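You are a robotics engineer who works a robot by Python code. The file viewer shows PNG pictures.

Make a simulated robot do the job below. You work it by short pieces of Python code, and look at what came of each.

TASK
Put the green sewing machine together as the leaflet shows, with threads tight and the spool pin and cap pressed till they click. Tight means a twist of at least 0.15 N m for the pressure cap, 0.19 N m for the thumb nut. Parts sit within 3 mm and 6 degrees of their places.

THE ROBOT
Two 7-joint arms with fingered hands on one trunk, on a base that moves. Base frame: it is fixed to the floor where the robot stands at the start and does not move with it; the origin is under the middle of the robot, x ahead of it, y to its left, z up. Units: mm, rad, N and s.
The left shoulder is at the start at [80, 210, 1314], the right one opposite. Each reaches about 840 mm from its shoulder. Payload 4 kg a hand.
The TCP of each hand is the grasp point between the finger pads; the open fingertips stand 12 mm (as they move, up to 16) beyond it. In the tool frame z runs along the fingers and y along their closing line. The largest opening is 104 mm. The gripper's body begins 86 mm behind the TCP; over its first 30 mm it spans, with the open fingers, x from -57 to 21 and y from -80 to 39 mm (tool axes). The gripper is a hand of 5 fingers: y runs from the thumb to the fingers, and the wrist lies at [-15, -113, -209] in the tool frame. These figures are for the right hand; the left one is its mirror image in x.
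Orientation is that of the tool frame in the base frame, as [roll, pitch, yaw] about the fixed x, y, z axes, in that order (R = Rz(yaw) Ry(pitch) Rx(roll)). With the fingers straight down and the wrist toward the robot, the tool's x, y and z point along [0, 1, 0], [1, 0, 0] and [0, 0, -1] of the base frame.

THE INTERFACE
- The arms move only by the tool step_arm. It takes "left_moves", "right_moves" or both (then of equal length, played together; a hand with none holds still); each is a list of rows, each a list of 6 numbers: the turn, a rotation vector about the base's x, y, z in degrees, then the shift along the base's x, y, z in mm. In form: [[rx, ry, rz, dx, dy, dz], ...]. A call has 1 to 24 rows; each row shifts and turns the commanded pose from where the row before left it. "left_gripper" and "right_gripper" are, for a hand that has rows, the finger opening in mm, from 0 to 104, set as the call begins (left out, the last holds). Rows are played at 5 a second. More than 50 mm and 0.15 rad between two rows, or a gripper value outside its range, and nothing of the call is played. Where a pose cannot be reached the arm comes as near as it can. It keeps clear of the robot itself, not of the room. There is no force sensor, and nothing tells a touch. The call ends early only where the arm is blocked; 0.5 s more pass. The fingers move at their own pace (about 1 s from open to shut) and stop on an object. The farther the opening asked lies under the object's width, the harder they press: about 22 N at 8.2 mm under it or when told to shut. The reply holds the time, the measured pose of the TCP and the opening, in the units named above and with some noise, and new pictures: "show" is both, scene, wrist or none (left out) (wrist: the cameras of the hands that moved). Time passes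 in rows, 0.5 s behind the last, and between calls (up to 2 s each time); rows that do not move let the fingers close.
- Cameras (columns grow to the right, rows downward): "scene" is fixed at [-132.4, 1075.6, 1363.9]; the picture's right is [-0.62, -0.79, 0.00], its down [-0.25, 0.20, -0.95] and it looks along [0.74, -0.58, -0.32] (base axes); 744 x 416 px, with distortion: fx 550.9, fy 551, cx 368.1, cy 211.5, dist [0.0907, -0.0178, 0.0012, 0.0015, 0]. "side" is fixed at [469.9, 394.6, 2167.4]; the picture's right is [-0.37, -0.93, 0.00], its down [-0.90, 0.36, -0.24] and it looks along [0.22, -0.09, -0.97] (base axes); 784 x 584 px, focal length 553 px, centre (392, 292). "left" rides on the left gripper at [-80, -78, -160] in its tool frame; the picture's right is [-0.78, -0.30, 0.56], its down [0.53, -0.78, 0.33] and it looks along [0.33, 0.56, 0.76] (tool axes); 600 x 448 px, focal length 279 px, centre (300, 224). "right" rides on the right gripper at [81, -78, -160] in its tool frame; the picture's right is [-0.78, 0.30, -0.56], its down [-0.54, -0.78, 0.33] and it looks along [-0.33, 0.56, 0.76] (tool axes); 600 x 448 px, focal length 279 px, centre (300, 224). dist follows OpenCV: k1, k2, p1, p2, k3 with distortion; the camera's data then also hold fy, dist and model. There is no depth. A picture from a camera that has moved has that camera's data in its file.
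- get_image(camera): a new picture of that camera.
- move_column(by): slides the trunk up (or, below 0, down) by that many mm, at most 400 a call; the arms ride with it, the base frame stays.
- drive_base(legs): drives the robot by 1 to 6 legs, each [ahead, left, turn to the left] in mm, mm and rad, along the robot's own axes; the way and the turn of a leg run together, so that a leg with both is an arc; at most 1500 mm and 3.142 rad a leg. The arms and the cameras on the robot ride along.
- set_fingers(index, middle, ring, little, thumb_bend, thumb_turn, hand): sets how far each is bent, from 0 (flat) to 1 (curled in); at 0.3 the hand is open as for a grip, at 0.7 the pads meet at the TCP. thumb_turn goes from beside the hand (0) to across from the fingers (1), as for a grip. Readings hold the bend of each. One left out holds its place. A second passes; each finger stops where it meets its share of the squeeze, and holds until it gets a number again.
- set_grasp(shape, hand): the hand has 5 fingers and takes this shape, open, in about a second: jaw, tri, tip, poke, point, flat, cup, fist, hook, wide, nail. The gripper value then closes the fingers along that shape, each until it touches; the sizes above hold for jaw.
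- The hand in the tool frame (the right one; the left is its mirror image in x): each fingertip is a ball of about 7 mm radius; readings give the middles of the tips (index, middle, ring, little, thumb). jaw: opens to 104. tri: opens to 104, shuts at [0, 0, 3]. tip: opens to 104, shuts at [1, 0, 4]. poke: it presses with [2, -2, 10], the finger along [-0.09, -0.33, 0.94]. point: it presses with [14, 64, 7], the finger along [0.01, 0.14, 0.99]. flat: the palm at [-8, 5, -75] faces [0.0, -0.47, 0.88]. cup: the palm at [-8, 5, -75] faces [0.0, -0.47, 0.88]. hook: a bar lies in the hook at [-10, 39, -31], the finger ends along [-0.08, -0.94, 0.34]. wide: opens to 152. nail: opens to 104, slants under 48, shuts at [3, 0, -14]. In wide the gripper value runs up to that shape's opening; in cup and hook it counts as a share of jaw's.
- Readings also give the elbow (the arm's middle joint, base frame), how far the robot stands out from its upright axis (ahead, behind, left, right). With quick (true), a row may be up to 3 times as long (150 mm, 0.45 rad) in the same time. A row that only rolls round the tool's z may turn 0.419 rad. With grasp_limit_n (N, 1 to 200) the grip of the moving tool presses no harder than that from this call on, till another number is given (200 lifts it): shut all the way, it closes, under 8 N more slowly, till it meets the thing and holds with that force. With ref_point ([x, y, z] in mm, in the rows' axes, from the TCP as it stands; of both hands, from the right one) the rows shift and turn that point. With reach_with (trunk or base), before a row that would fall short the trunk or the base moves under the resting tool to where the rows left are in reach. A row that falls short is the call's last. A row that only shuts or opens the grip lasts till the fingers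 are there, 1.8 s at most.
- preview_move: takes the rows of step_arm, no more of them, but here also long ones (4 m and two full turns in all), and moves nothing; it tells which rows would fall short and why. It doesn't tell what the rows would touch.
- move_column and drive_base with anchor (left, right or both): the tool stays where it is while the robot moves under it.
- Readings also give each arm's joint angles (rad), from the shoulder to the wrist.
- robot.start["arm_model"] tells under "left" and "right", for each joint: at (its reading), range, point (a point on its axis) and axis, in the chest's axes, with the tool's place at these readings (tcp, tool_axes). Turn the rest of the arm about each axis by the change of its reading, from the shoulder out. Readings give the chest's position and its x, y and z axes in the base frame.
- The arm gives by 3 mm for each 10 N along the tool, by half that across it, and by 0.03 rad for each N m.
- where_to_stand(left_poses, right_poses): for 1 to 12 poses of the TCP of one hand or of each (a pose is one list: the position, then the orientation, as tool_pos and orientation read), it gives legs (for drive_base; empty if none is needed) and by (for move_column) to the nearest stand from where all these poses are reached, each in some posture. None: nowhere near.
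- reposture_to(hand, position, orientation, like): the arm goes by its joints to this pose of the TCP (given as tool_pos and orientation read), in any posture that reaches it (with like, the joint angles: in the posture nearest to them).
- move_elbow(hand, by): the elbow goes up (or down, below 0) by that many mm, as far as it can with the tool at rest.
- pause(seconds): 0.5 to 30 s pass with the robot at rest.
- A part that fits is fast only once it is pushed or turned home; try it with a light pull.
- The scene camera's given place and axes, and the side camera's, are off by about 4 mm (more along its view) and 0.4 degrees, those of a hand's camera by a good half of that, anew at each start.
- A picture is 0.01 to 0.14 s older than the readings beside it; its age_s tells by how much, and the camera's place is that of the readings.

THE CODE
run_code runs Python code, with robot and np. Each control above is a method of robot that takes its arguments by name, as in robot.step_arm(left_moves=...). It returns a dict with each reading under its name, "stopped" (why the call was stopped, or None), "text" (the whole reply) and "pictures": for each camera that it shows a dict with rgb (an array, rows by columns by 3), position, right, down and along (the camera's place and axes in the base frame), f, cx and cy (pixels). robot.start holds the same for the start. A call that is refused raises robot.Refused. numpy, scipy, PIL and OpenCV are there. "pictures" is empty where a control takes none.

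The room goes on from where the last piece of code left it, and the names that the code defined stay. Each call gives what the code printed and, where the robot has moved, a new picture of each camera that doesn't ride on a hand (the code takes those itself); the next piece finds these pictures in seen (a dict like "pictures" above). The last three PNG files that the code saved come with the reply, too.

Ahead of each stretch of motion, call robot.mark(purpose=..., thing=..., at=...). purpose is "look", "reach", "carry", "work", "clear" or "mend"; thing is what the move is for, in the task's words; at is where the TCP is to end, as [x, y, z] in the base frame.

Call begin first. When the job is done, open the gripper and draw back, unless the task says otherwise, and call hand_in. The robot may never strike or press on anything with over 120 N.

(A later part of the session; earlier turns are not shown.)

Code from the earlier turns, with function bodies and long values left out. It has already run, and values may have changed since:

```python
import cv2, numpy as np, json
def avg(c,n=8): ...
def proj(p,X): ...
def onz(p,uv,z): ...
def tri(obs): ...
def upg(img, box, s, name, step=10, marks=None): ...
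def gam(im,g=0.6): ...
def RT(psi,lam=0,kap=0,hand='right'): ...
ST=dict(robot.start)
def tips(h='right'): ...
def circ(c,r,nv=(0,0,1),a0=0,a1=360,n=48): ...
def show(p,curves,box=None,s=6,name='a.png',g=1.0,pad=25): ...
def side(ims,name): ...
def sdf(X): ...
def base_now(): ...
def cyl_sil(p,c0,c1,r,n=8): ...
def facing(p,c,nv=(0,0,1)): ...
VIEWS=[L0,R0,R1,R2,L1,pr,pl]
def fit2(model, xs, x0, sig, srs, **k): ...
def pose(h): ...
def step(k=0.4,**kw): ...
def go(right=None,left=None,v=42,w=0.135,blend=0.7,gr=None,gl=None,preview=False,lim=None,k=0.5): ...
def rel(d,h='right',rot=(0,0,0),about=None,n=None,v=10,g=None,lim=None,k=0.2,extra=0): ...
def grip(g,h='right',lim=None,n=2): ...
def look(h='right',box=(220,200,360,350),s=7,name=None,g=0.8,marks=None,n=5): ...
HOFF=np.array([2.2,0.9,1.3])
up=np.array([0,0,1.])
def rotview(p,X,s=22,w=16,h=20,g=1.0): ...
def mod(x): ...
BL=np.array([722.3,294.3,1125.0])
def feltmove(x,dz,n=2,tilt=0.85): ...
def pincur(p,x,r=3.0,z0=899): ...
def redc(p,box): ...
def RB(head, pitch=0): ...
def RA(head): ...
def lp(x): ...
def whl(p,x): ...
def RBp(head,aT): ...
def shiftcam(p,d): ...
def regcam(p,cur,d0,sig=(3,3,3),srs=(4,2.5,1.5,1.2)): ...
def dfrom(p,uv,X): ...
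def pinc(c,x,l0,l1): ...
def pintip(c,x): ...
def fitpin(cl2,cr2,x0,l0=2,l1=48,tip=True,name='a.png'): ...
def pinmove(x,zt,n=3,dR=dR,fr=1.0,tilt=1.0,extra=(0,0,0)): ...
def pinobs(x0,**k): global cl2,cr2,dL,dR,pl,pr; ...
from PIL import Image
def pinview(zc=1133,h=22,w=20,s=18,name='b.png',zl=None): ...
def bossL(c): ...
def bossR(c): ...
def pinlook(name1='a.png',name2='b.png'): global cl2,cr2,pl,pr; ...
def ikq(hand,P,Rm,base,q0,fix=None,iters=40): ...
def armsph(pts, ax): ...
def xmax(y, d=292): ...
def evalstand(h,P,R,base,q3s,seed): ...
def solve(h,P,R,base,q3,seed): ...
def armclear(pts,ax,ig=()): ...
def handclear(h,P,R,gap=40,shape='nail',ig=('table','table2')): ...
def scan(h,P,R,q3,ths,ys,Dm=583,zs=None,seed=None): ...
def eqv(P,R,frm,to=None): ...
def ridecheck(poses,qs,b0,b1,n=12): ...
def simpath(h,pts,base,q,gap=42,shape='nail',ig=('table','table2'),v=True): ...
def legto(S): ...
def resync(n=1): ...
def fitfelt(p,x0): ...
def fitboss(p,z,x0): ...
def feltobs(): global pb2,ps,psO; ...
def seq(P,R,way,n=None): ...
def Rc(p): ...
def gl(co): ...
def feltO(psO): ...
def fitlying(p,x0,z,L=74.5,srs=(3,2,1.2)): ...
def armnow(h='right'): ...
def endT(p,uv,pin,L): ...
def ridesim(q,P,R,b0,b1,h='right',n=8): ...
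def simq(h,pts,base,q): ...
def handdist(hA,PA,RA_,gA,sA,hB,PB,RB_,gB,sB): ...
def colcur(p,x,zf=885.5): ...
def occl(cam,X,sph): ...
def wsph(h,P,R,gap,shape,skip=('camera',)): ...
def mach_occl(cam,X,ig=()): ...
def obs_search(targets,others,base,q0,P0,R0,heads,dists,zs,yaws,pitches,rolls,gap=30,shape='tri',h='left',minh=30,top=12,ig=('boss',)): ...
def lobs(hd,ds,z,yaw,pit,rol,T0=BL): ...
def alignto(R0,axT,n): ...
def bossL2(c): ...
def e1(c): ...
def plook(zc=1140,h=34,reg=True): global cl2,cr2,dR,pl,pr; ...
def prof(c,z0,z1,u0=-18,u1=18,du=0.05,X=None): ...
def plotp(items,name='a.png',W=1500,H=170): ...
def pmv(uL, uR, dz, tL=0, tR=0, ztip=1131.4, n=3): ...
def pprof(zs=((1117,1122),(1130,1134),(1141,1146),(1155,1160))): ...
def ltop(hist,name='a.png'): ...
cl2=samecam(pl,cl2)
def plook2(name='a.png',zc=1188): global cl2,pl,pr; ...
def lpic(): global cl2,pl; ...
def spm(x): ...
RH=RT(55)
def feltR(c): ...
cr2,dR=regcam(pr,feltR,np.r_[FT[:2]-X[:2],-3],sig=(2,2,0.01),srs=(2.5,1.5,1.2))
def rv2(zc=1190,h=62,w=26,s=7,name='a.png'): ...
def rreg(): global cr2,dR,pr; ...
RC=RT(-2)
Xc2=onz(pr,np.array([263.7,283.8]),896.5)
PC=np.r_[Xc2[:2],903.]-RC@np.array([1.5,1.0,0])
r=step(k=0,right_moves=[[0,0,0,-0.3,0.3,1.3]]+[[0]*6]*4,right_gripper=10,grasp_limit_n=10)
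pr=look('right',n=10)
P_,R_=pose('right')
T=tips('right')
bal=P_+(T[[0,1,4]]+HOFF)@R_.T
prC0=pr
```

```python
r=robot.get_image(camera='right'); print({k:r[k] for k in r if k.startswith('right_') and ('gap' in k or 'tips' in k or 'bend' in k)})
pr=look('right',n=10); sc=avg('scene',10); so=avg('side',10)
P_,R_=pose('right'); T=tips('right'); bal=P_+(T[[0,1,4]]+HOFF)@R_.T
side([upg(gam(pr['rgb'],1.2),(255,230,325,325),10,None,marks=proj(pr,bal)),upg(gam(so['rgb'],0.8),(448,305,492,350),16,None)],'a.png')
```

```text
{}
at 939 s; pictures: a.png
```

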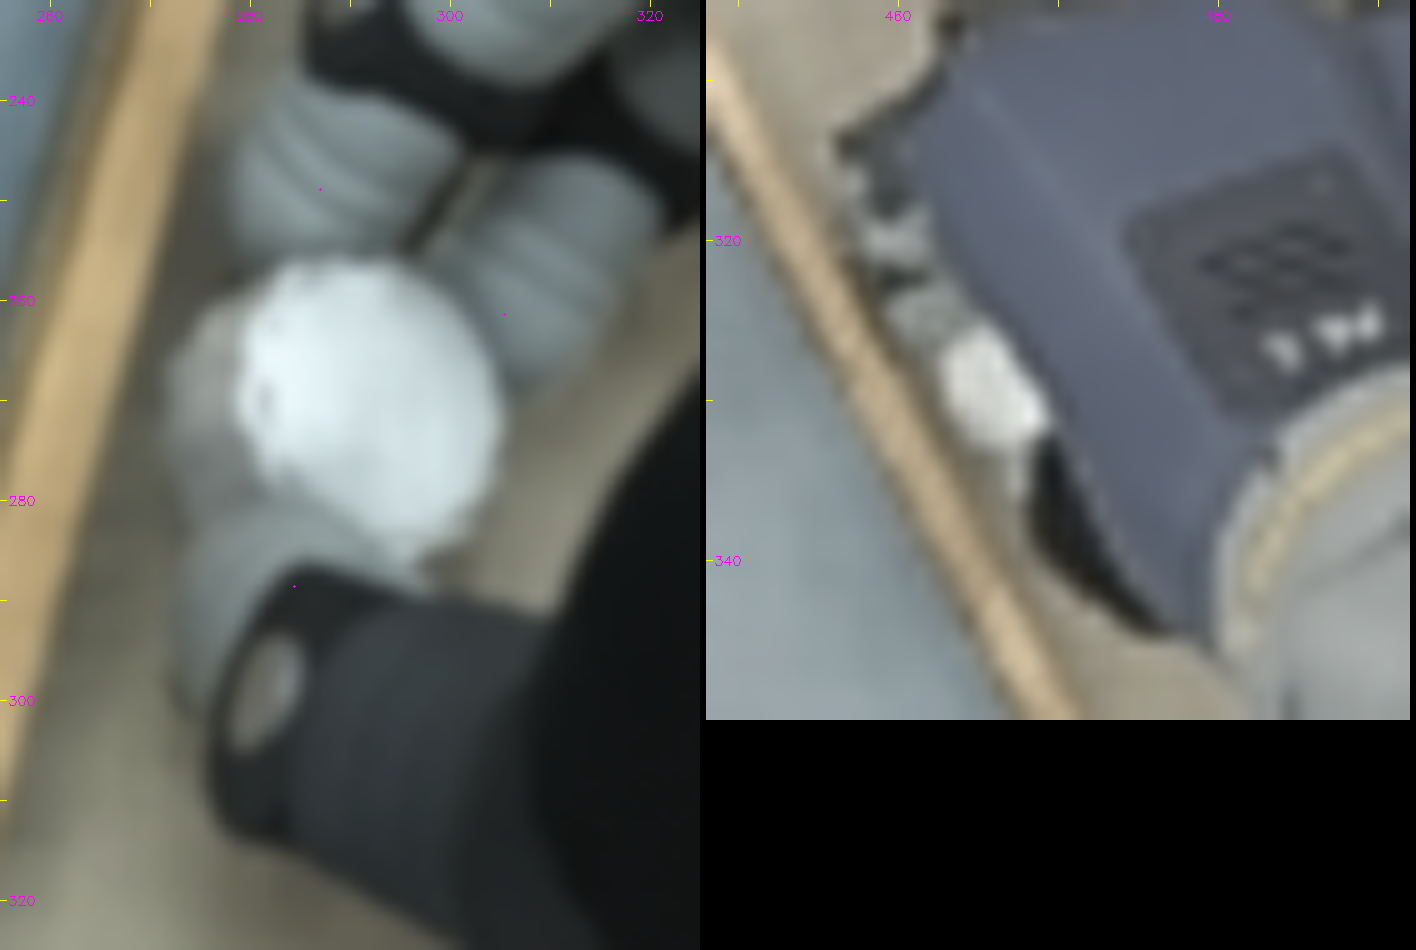

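```python
robot.mark(purpose='carry',thing='white spool cap',at=[719,293.5,1193])
rel((0,-1,12),n=3,k=0)
pr=look('right',n=10); T=tips('right'); print(T[[0,1,4]])
side([upg(gam(prC0['rgb'],1.2),(255,230,325,325),10,None),upg(gam(pr['rgb'],1.2),(255,230,325,325),10,None)],'a.png')
```

```text
est [606.5 152.7 910.8] dev [ 0.5 -1.6 -0.1] [ 0.17 -0.04 -0.09] gap 18.9
[[  8.9  16.    3.5]
 [ -9.   14.6   3.1]
 [  1.8 -14.7   2.1]]
at 940 s; pictures: scene, side, a.png
```

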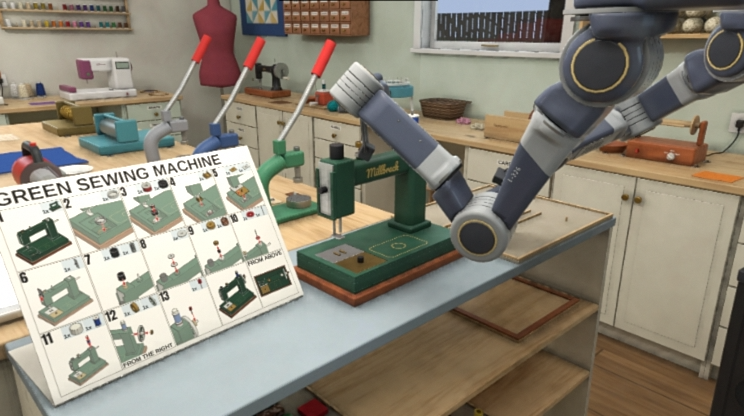

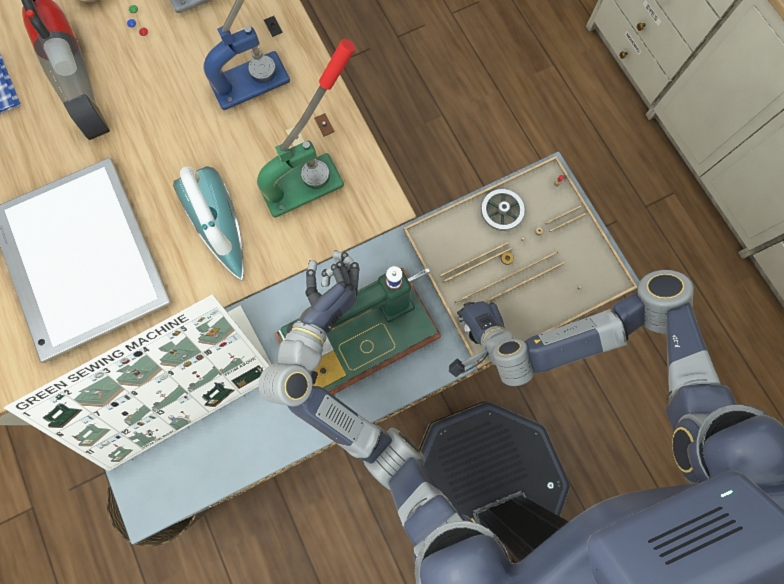

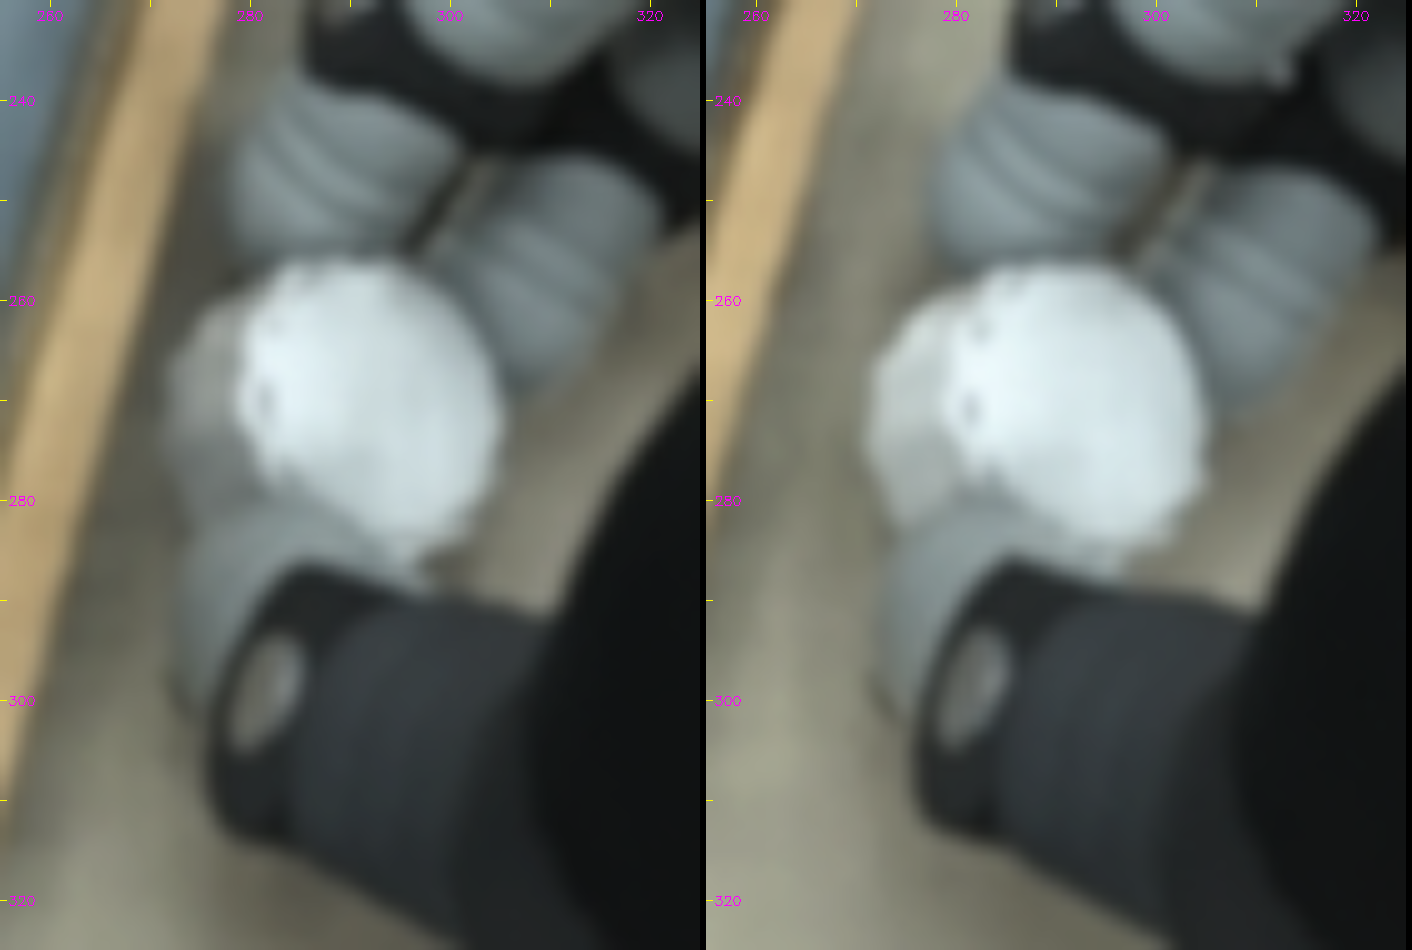

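```python
prC1=pr; pr=look('right',n=10)
def shiftpx(a,b,box):
    x0,y0,x1,y1=box; A=a['f32'][y0:y1,x0:x1].mean(2).astype(np.float32); B=b['f32'][y0:y1,x0:x1].mean(2).astype(np.float32)
    W=np.eye(2,3,dtype=np.float32); cc,W=cv2.findTransformECC(A,B,W,cv2.MOTION_TRANSLATION,(3,50,1e-5),None,1); return W[:,2],cc
sft=shiftpx(prC1,pr,(272,254,308,282)); print(sft)
P_,R_=pose('right'); PH=np.array([718.7,293.5,0])+RH@np.array([1.3,1.2,0])-RH@np.array([2.0,2.0,0]); PH[2]=1189+3+13.5+12
w3=[(P_+[2,-6,60],R_,25),(np.array([625,150,1130.]),RT(18)),(np.array([690,245,1232.]),RT(45)),(PH,RH,18)]
pts=seq(P_,R_,w3); simpath('right',pts,base_now(),ST['right_joint angles'],gap=20,shape='tri',ig=('cap','table'))
print([round(float(min(d.min() for k,d in sdf((P+R@np.array([2,2,14.]))[None]).items() if k!='cap')),0) for P,R in pts])
if np.abs(sft[0]).max()<0.4:
    go(right=w3,v=38,w=0.13,blend=1.0)
    pr=look('right',n=10); lpic()
    side([rotview(cl2,np.r_[BL[:2],1190],s=12,w=34,h=34,g=1.0),upg(gam(pr['rgb'],1.2),(225,230,325,325),9,None)],'a.png')
```

```text
(array([0.004, 0.003], dtype=float32), 0.9999659539983689)
arm (139.7, 'j7', 'cap', 0) hand (16.2, 'index', 'pin', 13) ikerr 0.0001 margin 0.48 q [ 0.02  1.6  -1.18  1.13  1.35 -1.3   0.13] elb [ 556.  -67. 1317.]
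[24.0, 46.0, 72.0, 99.0, 126.0, 119.0, 116.0, 109.0, 92.0, 72.0, 55.0, 43.0, 27.0, 15.0, 13.0]
right n 16 at [ 719.9  292.1 1217. ] err [ 1.1 -0.3 -0.5] [ 0.4   0.04 -0.11] gap 18.4 q [ 0.02  1.6  -1.17  1.15  1.34 -1.3   0.14] elb [ 555.  -69. 1314.]
at 944 s; pictures: scene, side, a.png
```

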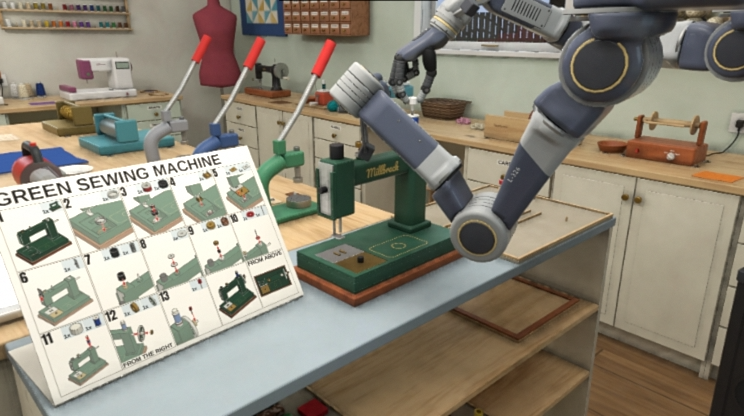

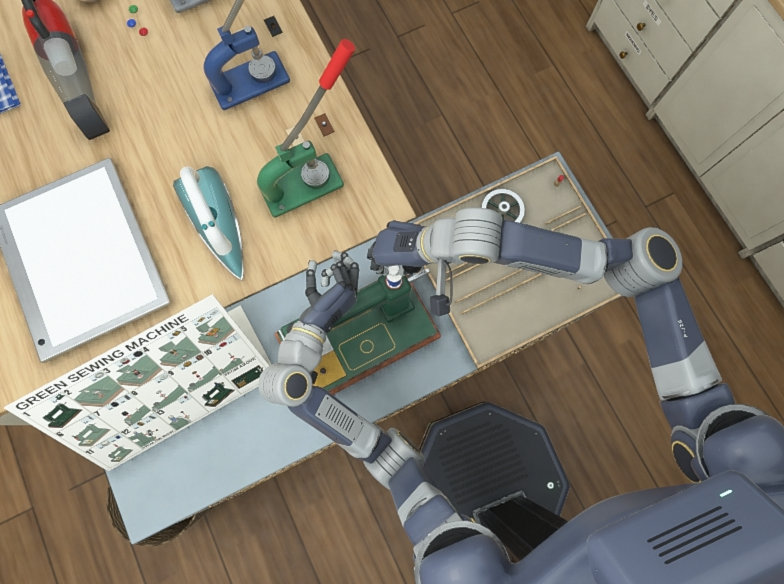

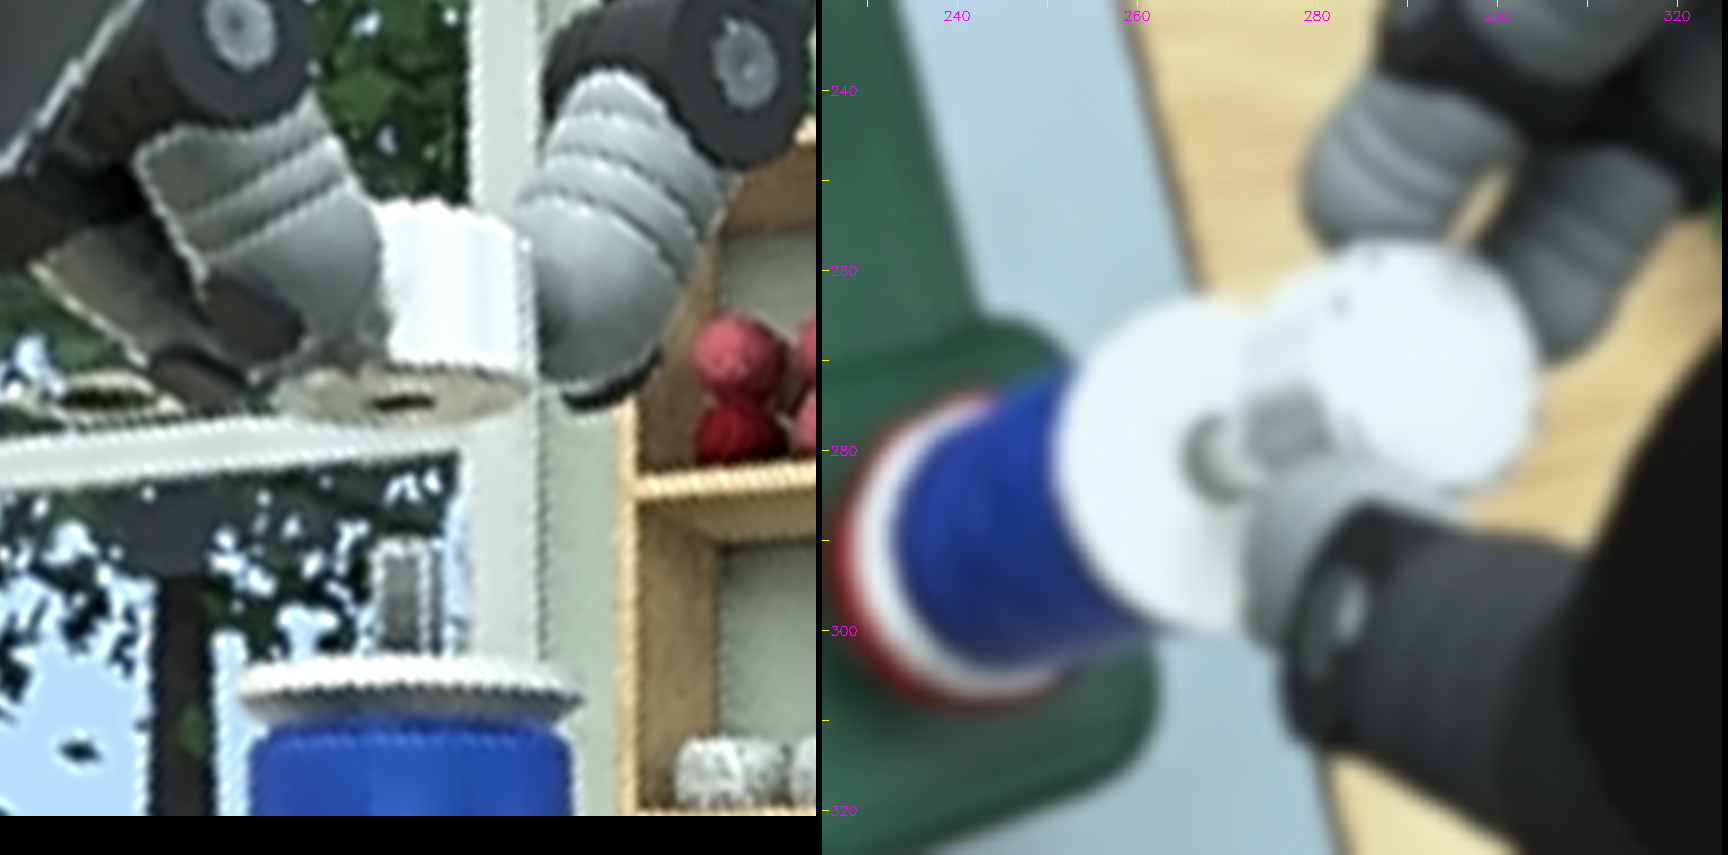

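```python
ST0=np.r_[BL[:2],1177.3]
def spR(c):
    f=facing(c,ST0,up); return [circ(ST0,14.7,up,f-75,f+40,14)]+cyl_sil(c,ST0-42*up,ST0-10*up,13.65,8)
def rreg():
    global pr,cr2,dR
    pr=look('right',n=10); cr2,dR=regcam(pr,spR,dR,sig=(2,2,0.5),srs=(2.5,1.5,1.2)); print(dR.round(2),fit2.info)
rreg()
def capm(x):
    ax=np.array([x[3],x[4],1.]); ax/=np.linalg.norm(ax); b_=np.r_[BL[:2]+x[:2],x[2]]; f=facing(cr2,b_,ax)
    return [(cl2,circ(b_,10.7,ax,0,360,20)),(cl2,circ(b_,3.0,ax,0,360,10)),(cr2,circ(b_+x[5]*ax,10.7,ax,0,360,24)),(cr2,circ(b_,10.7,ax,f-90,f+10,8)),(cl2,cyl_sil(cl2,b_+2*ax,b_+10*ax,10.9,6)[0]),(cl2,cyl_sil(cl2,b_+2*ax,b_+10*ax,10.9,6)[1])]
xc=np.array([0.4,0,1200.7,0,0,13.])
mm=capm(xc)
side([show(cl2,[m[1] for m in mm if m[0] is cl2],s=14,name=None,pad=10,g=1.2),show(cr2,[m[1] for m in mm if m[0] is cr2]+spR(cr2),s=10,name=None,pad=8,g=2.0)],'a.png')
im=rotview(cr2,np.r_[BL[:2],1185],s=10,w=22,h=48,g=2.5).copy()
for xx in (-14.7,-10.8,0,10.8,14.7): im[::6,int((22+xx)*10)]=(255,0,255)
Image.fromarray(im).save('b.png')
```

```text
[ 4.21 -0.56 -3.23] (27, 0.25)
at 944 s; pictures: a.png, b.png
```

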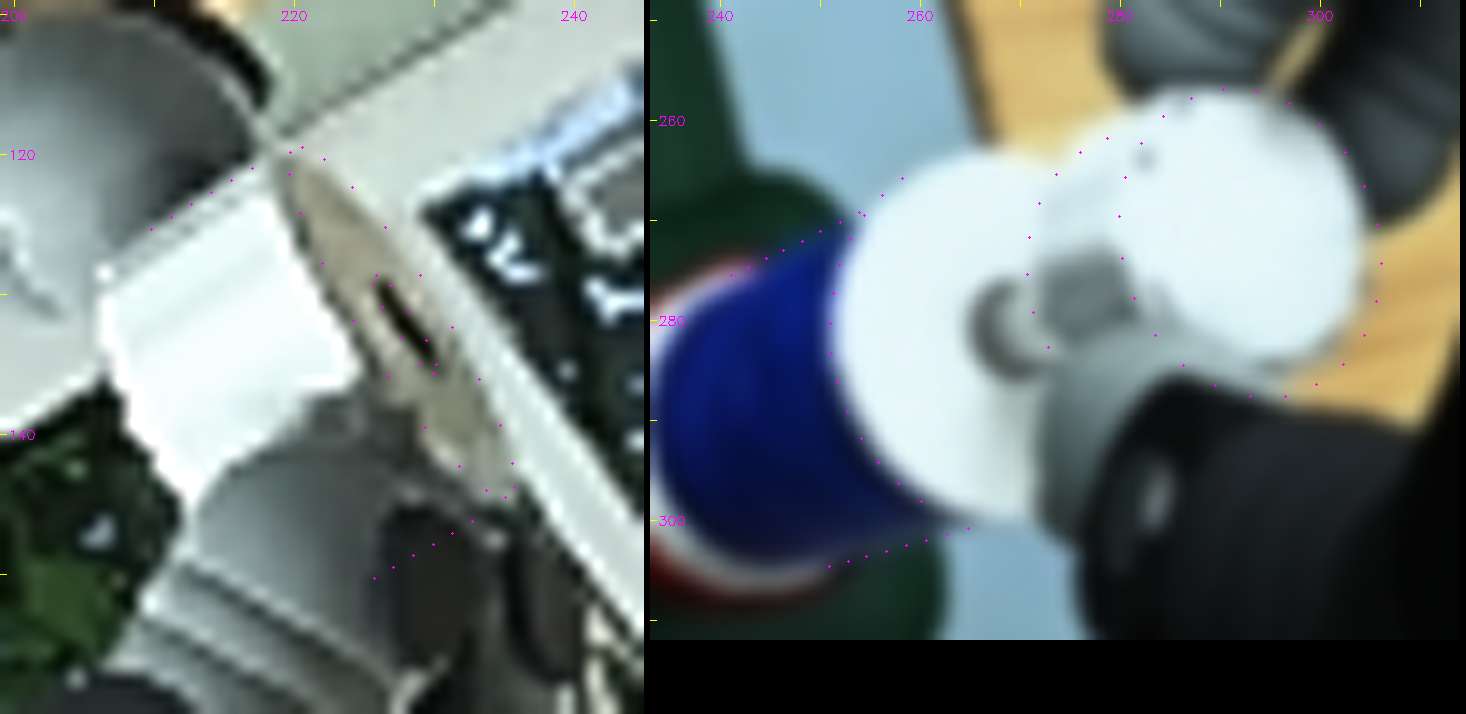

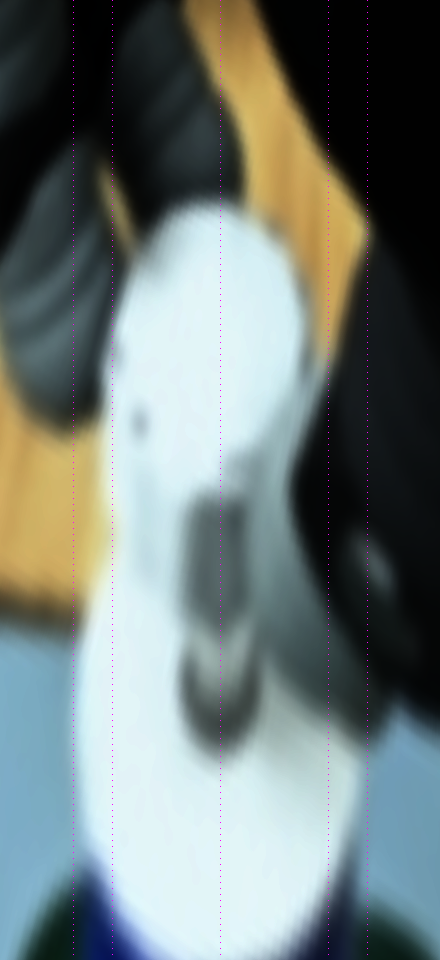

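```python
def capview(zc=1185,name='a.png'):
    a=rotview(cl2,np.r_[BL[:2],zc],s=18,w=22,h=22,g=1.2).copy()
    for xx in (-10.8,-3,3,10.8): a[::6,int((22+xx)*18)]=(255,0,255)
    b_=rotview(cr2,np.r_[BL[:2],zc-3],s=12,w=22,h=33,g=2.5).copy()
    for xx in (-14.7,-10.8,0,10.8,14.7): b_[::6,int((22+xx)*12)]=(255,0,255)
    side([a,b_],name)
pmv(0.4,1.2,-9.5,ztip=1200,n=3)
lpic(); rreg(); capview()
```

```text
shift [ 0.18 -1.19 -9.5 ] tip from tcp [ -1.3   2.6 -14. ]
est [ 719.5  291.1 1207.8] dev [ 0.4 -1.5  0. ] [ 0.13  0.02 -0.1 ] gap 18.4
[ 4.21 -1.48 -3.39] (28, 0.2)
at 945 s; pictures: scene, side, a.png
```

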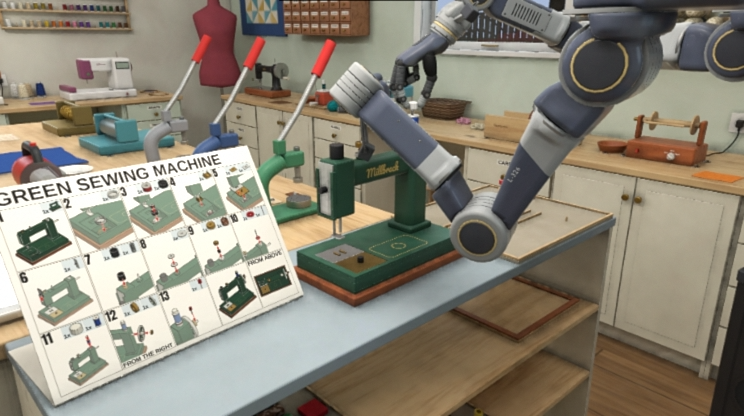

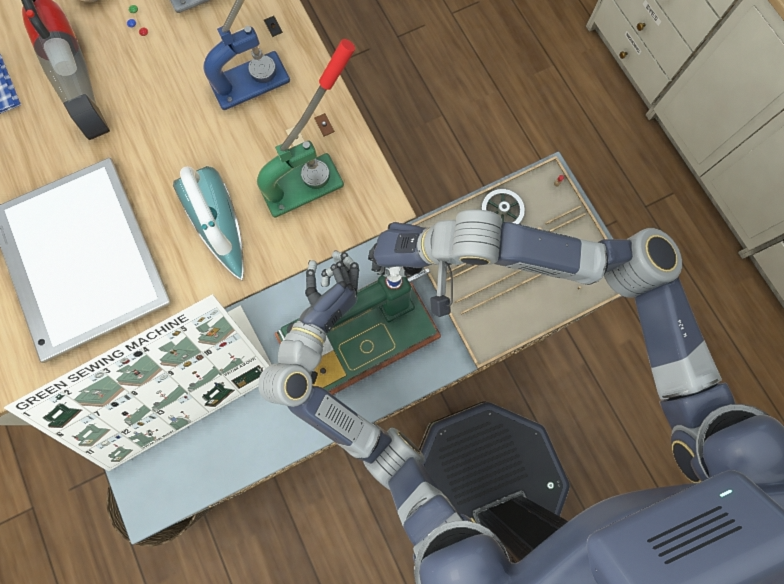

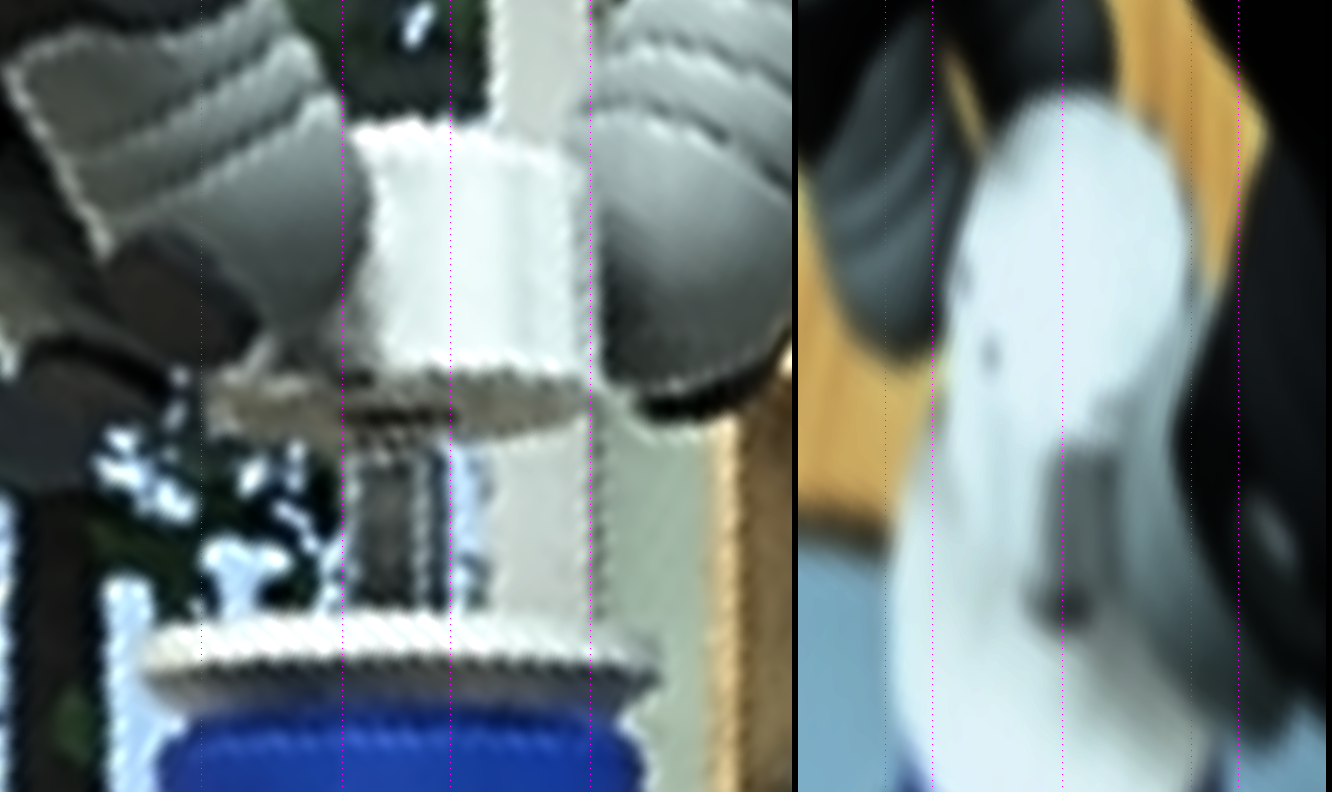

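```python
A2=np.array([e1(cl2)[:2],e1(cr2)[:2]]); d=np.linalg.solve(A2,[-0.3,-0.4]); print(d)
r=step(k=0,right_moves=[[0,0,0,float(d[0]),float(d[1]),-0.8],[0,0,0,0,0,-1.2],[0,0,0,0,0,-1.2],[0,0,0,0,0,-1.3]]); print(step.dev,r['right_finger_gap'])
lpic(); rreg(); capview()
```

```text
[0.11  0.432]
[ 0.843 -0.15   0.76 ] 18.4
[ 5.39 -0.17 -3.5 ] (27, 0.29)
at 946 s; pictures: scene, side, a.png
```

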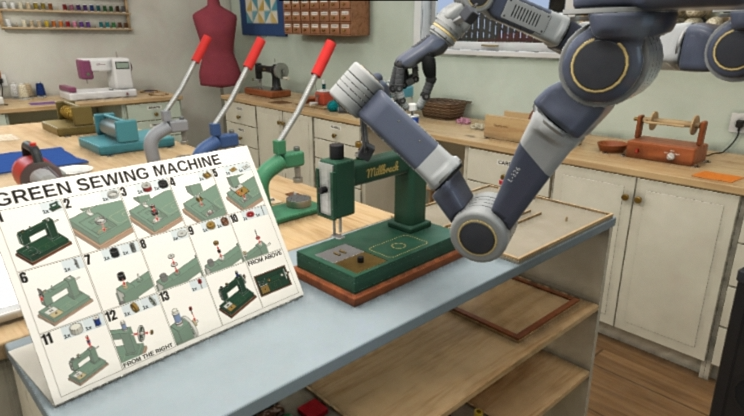

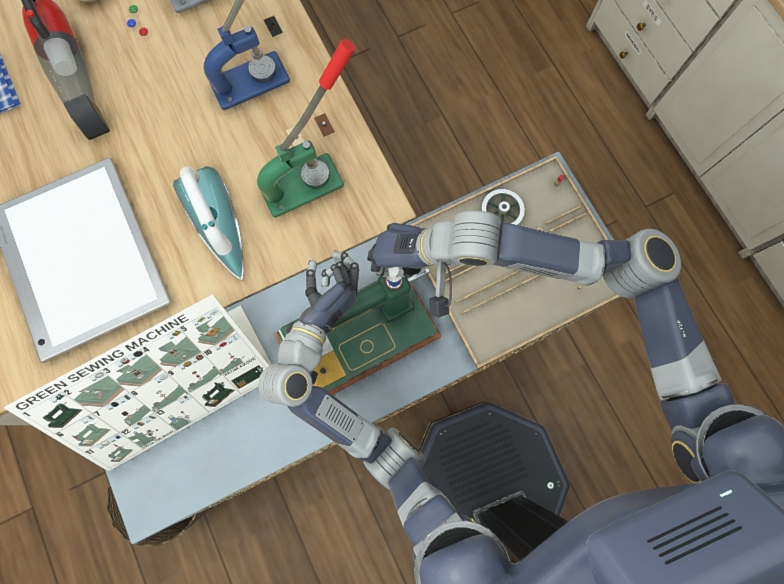

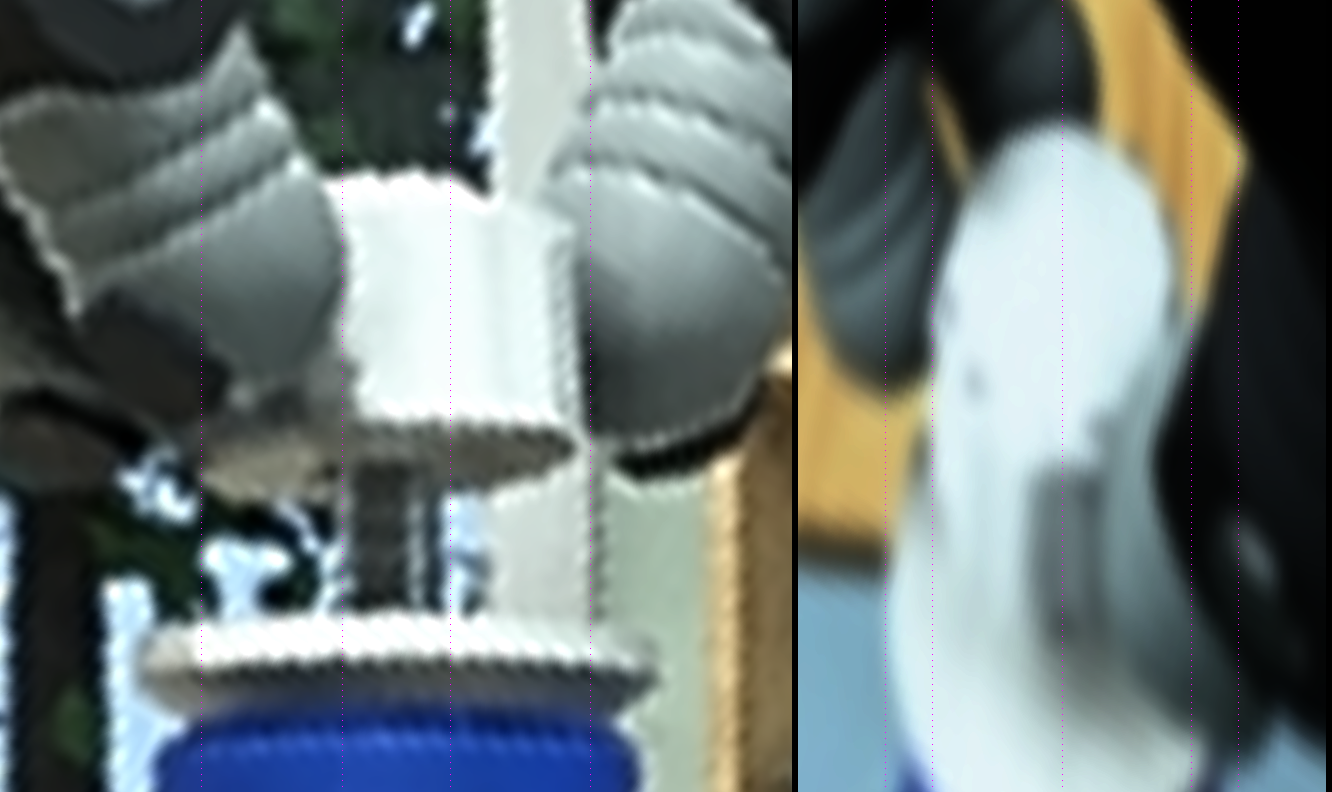

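```python
A2=np.array([e1(cl2)[:2],e1(cr2)[:2]]); d=np.linalg.solve(A2,[0.8,0.6]); print(d)
r=step(k=0,right_moves=[[0,0,0,float(d[0]),float(d[1]),-0.3],[0,0,0,0,0,-1.0],[0,0,0,0,0,-1.2]]); print(step.dev,r['right_finger_gap'])
lpic(); rreg(); capview()
```

```text
[-0.526 -0.716]
[-0.451 -0.55  -0.266] 19.4
[ 4.03 -0.22 -3.73] (25, 0.27)
at 947 s; pictures: scene, side, a.png
```

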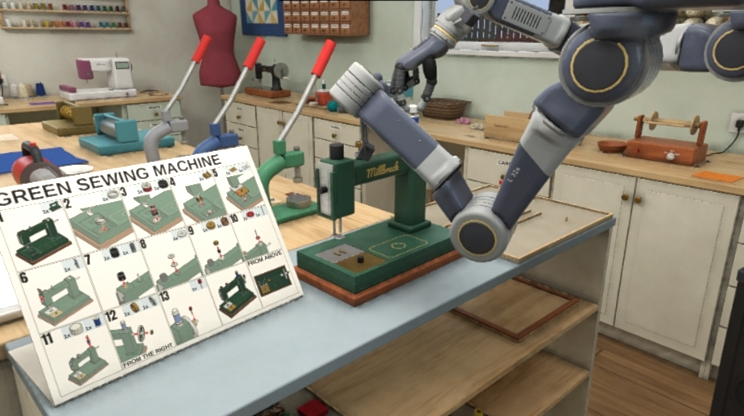

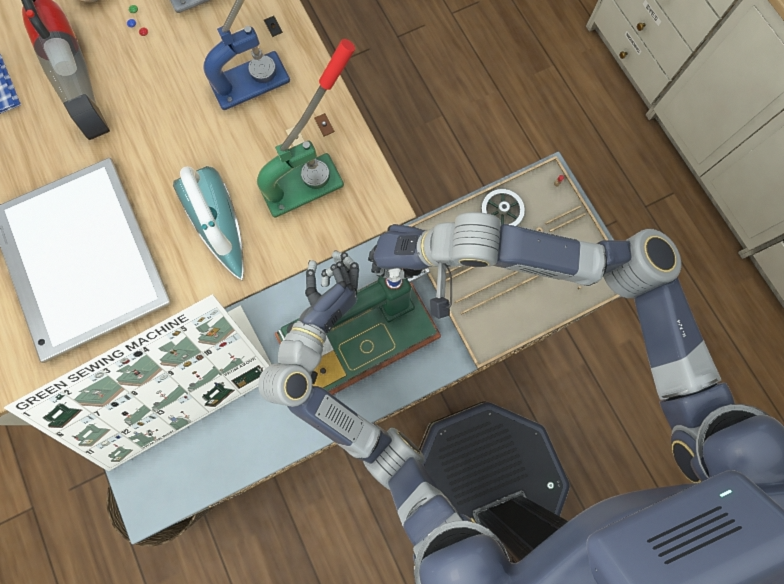

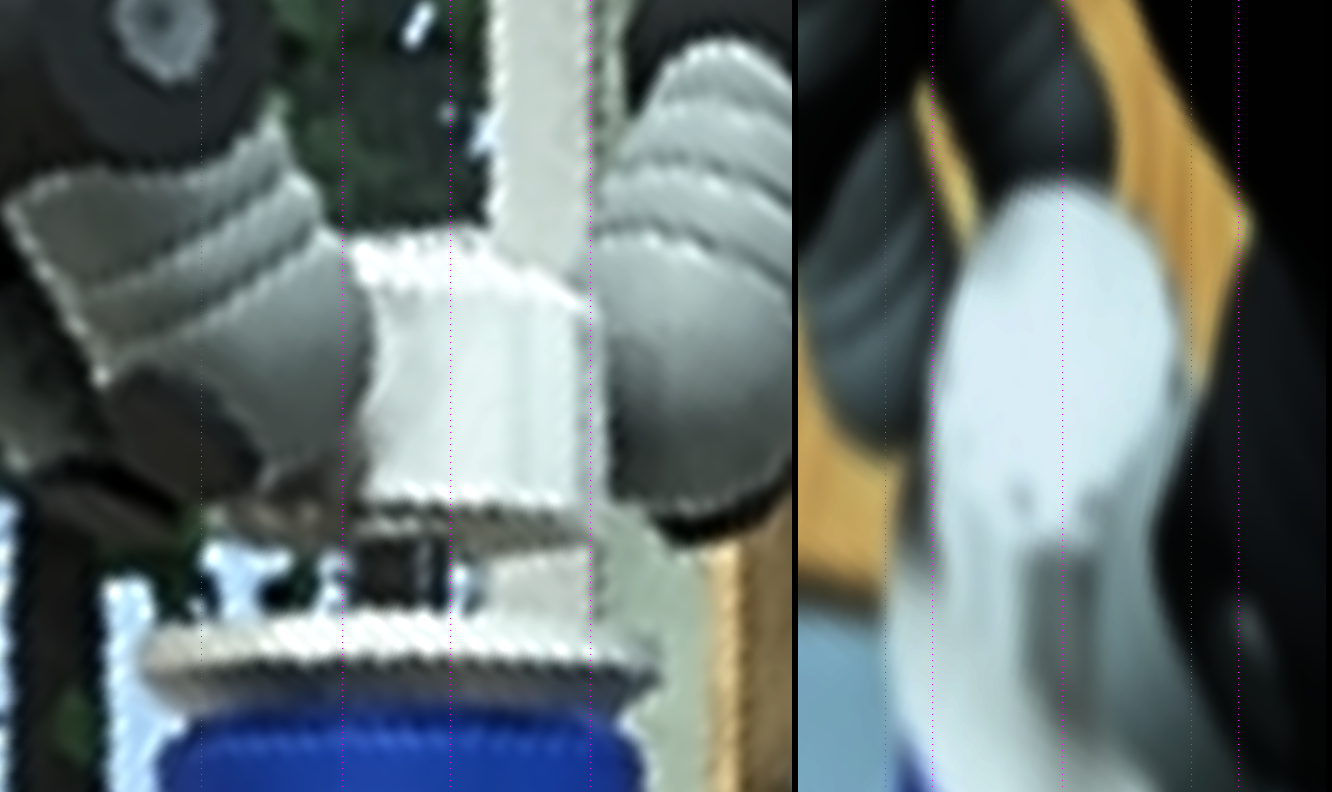

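```python
rel((0,0,-5),n=3,k=0)
lpic(); rreg(); capview(); print(tips('right')[[0,1,4]])
```

```text
est [ 719.1  290.8 1195.8] dev [ 0.9 -0.5  0.7] [ 0.11  0.05 -0.06] gap 19.7
[ 4.66  0.13 -3.83] (27, 0.34)
[[  8.1  16.5   3.4]
 [ -8.5  15.1   2.9]
 [  0.4 -12.7   1.8]]
at 948 s; pictures: scene, side, a.png
```

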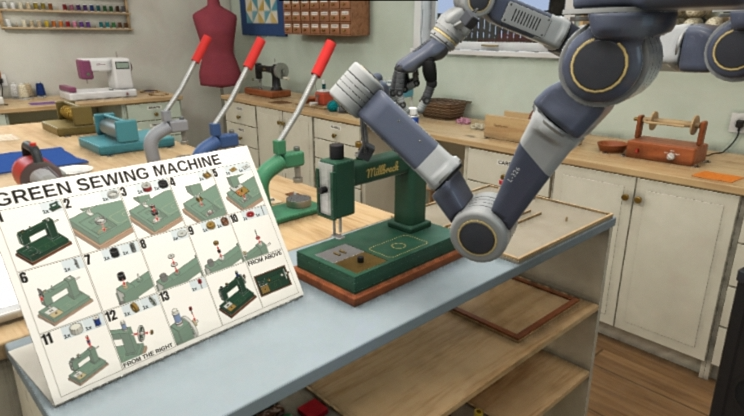

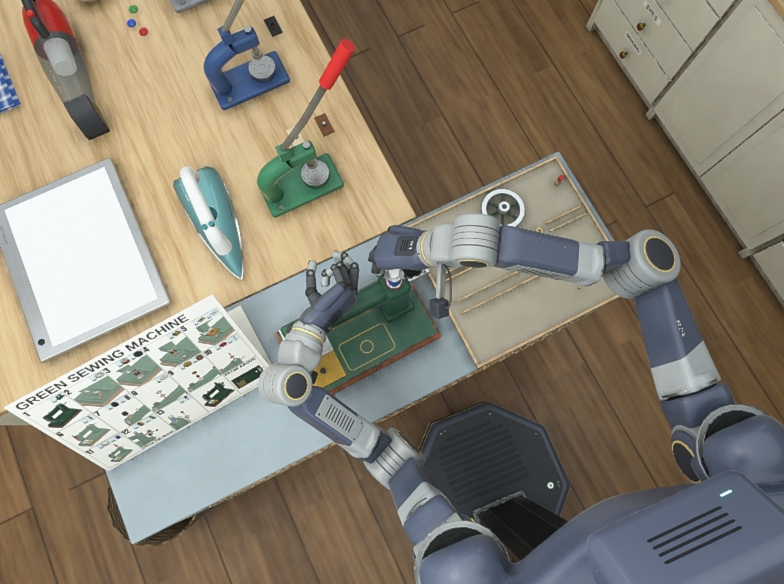

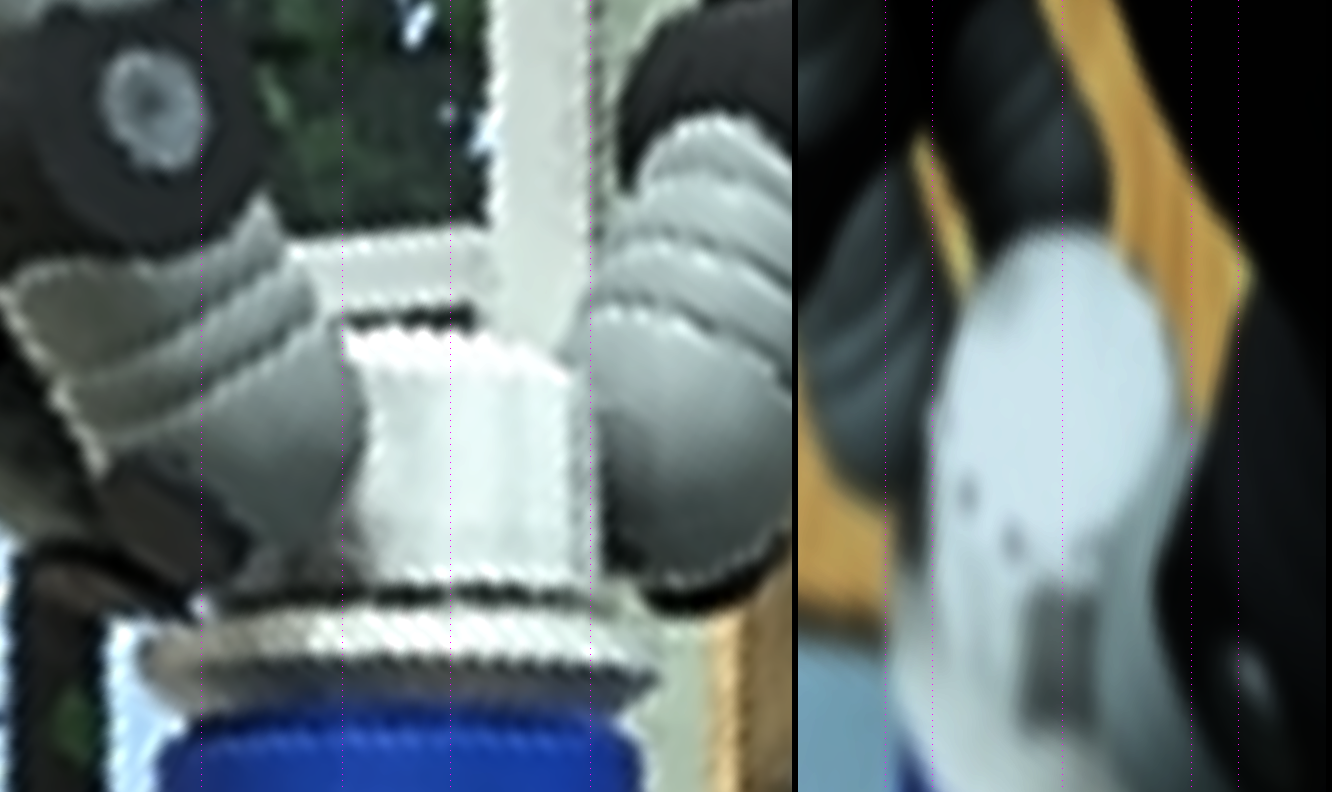

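```python
Pcap,Rcap=pose('right'); Pcap=Pcap.copy(); cA=cl2
grip(29,lim=200,n=1); T=tips('right'); print(T[[0,1,4]])
off=np.r_[(T[0]+HOFF)[:2]-[2.5,2.3],0]; print(off)
robot.mark(purpose='work',thing='white spool cap (press)',at=[float(x) for x in Pcap-Rcap@off+[0,0,8]])
go(right=[(Pcap+[0,0,17],Rcap),(Pcap-Rcap@off+[0,0,17],Rcap)],v=10,blend=0.4,k=0)
lpic(); rreg(); capview(zc=1190)
```

```text
gap 28.0 tips [7.8, 20.9, 4.4] [-0.4, -22.1, 2.9] dev [0.8 0.2 0.9]
[[  7.8  20.9   4.4]
 [ -8.9  20.9   3.6]
 [ -0.4 -22.1   2.9]]
[ 7.5 19.5  0. ]
right n 5 at [ 714.1  268.3 1213.2] err [ 0.  -2.2  0.5] [ 0.14  0.02 -0.03] gap 28.0 q [ 0.1   1.58 -1.16  1.24  1.34 -1.31  0.15] elb [ 550.  -93. 1309.]
[ 4.71 -0.91 -3.75] (27, 0.32)
at 951 s; pictures: scene, side, a.png
```

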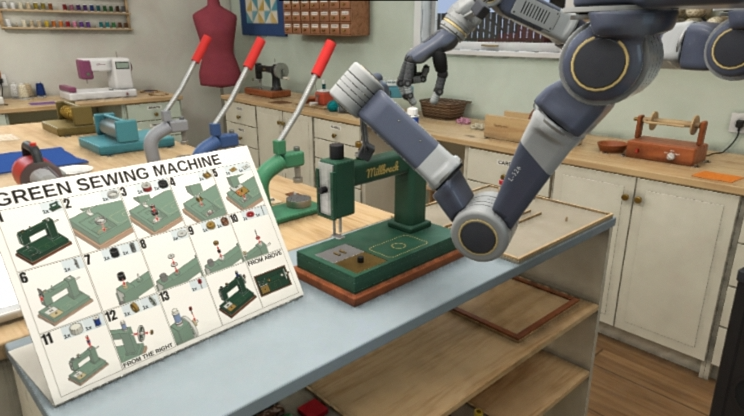

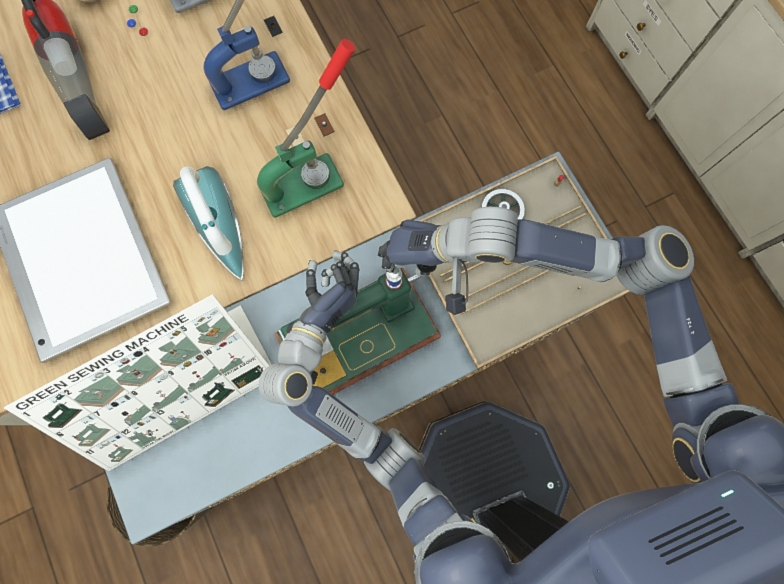

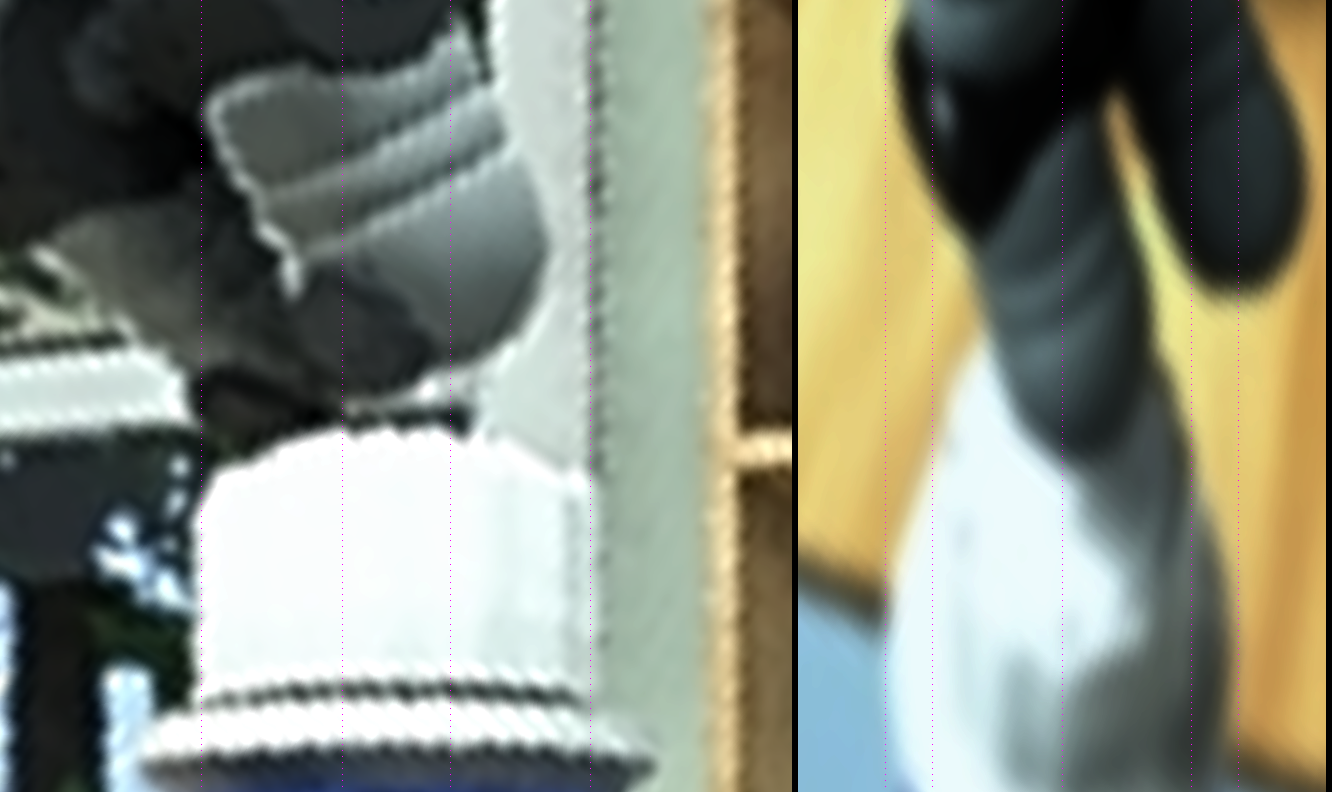

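```python
cB=cl2
def capcmp(cs,name='a.png'):
    ims=[]
    for c in cs:
        a=rotview(c,np.r_[BL[:2],1184],s=15,w=19,h=18,g=1.3).copy()
        for z in (1195,1190,1180):
            a[int((1184+1.3*18-z)*15),::8]=(0,255,255)
        ims.append(a)
    side(ims,name)
rel((0,0.6,-10),n=5,k=0); cC=lpic(); capcmp([cB,cC]); print(tips('right')[[0,1,4]])
```

```text
est [ 714.1  271.1 1202.7] dev [ 0.7 -0.4  6.7] [ 0.76 -0.41 -0.07] gap 27.7
[[  7.8  20.9   4.4]
 [ -8.9  20.9   3.6]
 [ -0.4 -22.1   2.9]]
at 952 s; pictures: scene, side, a.png
```

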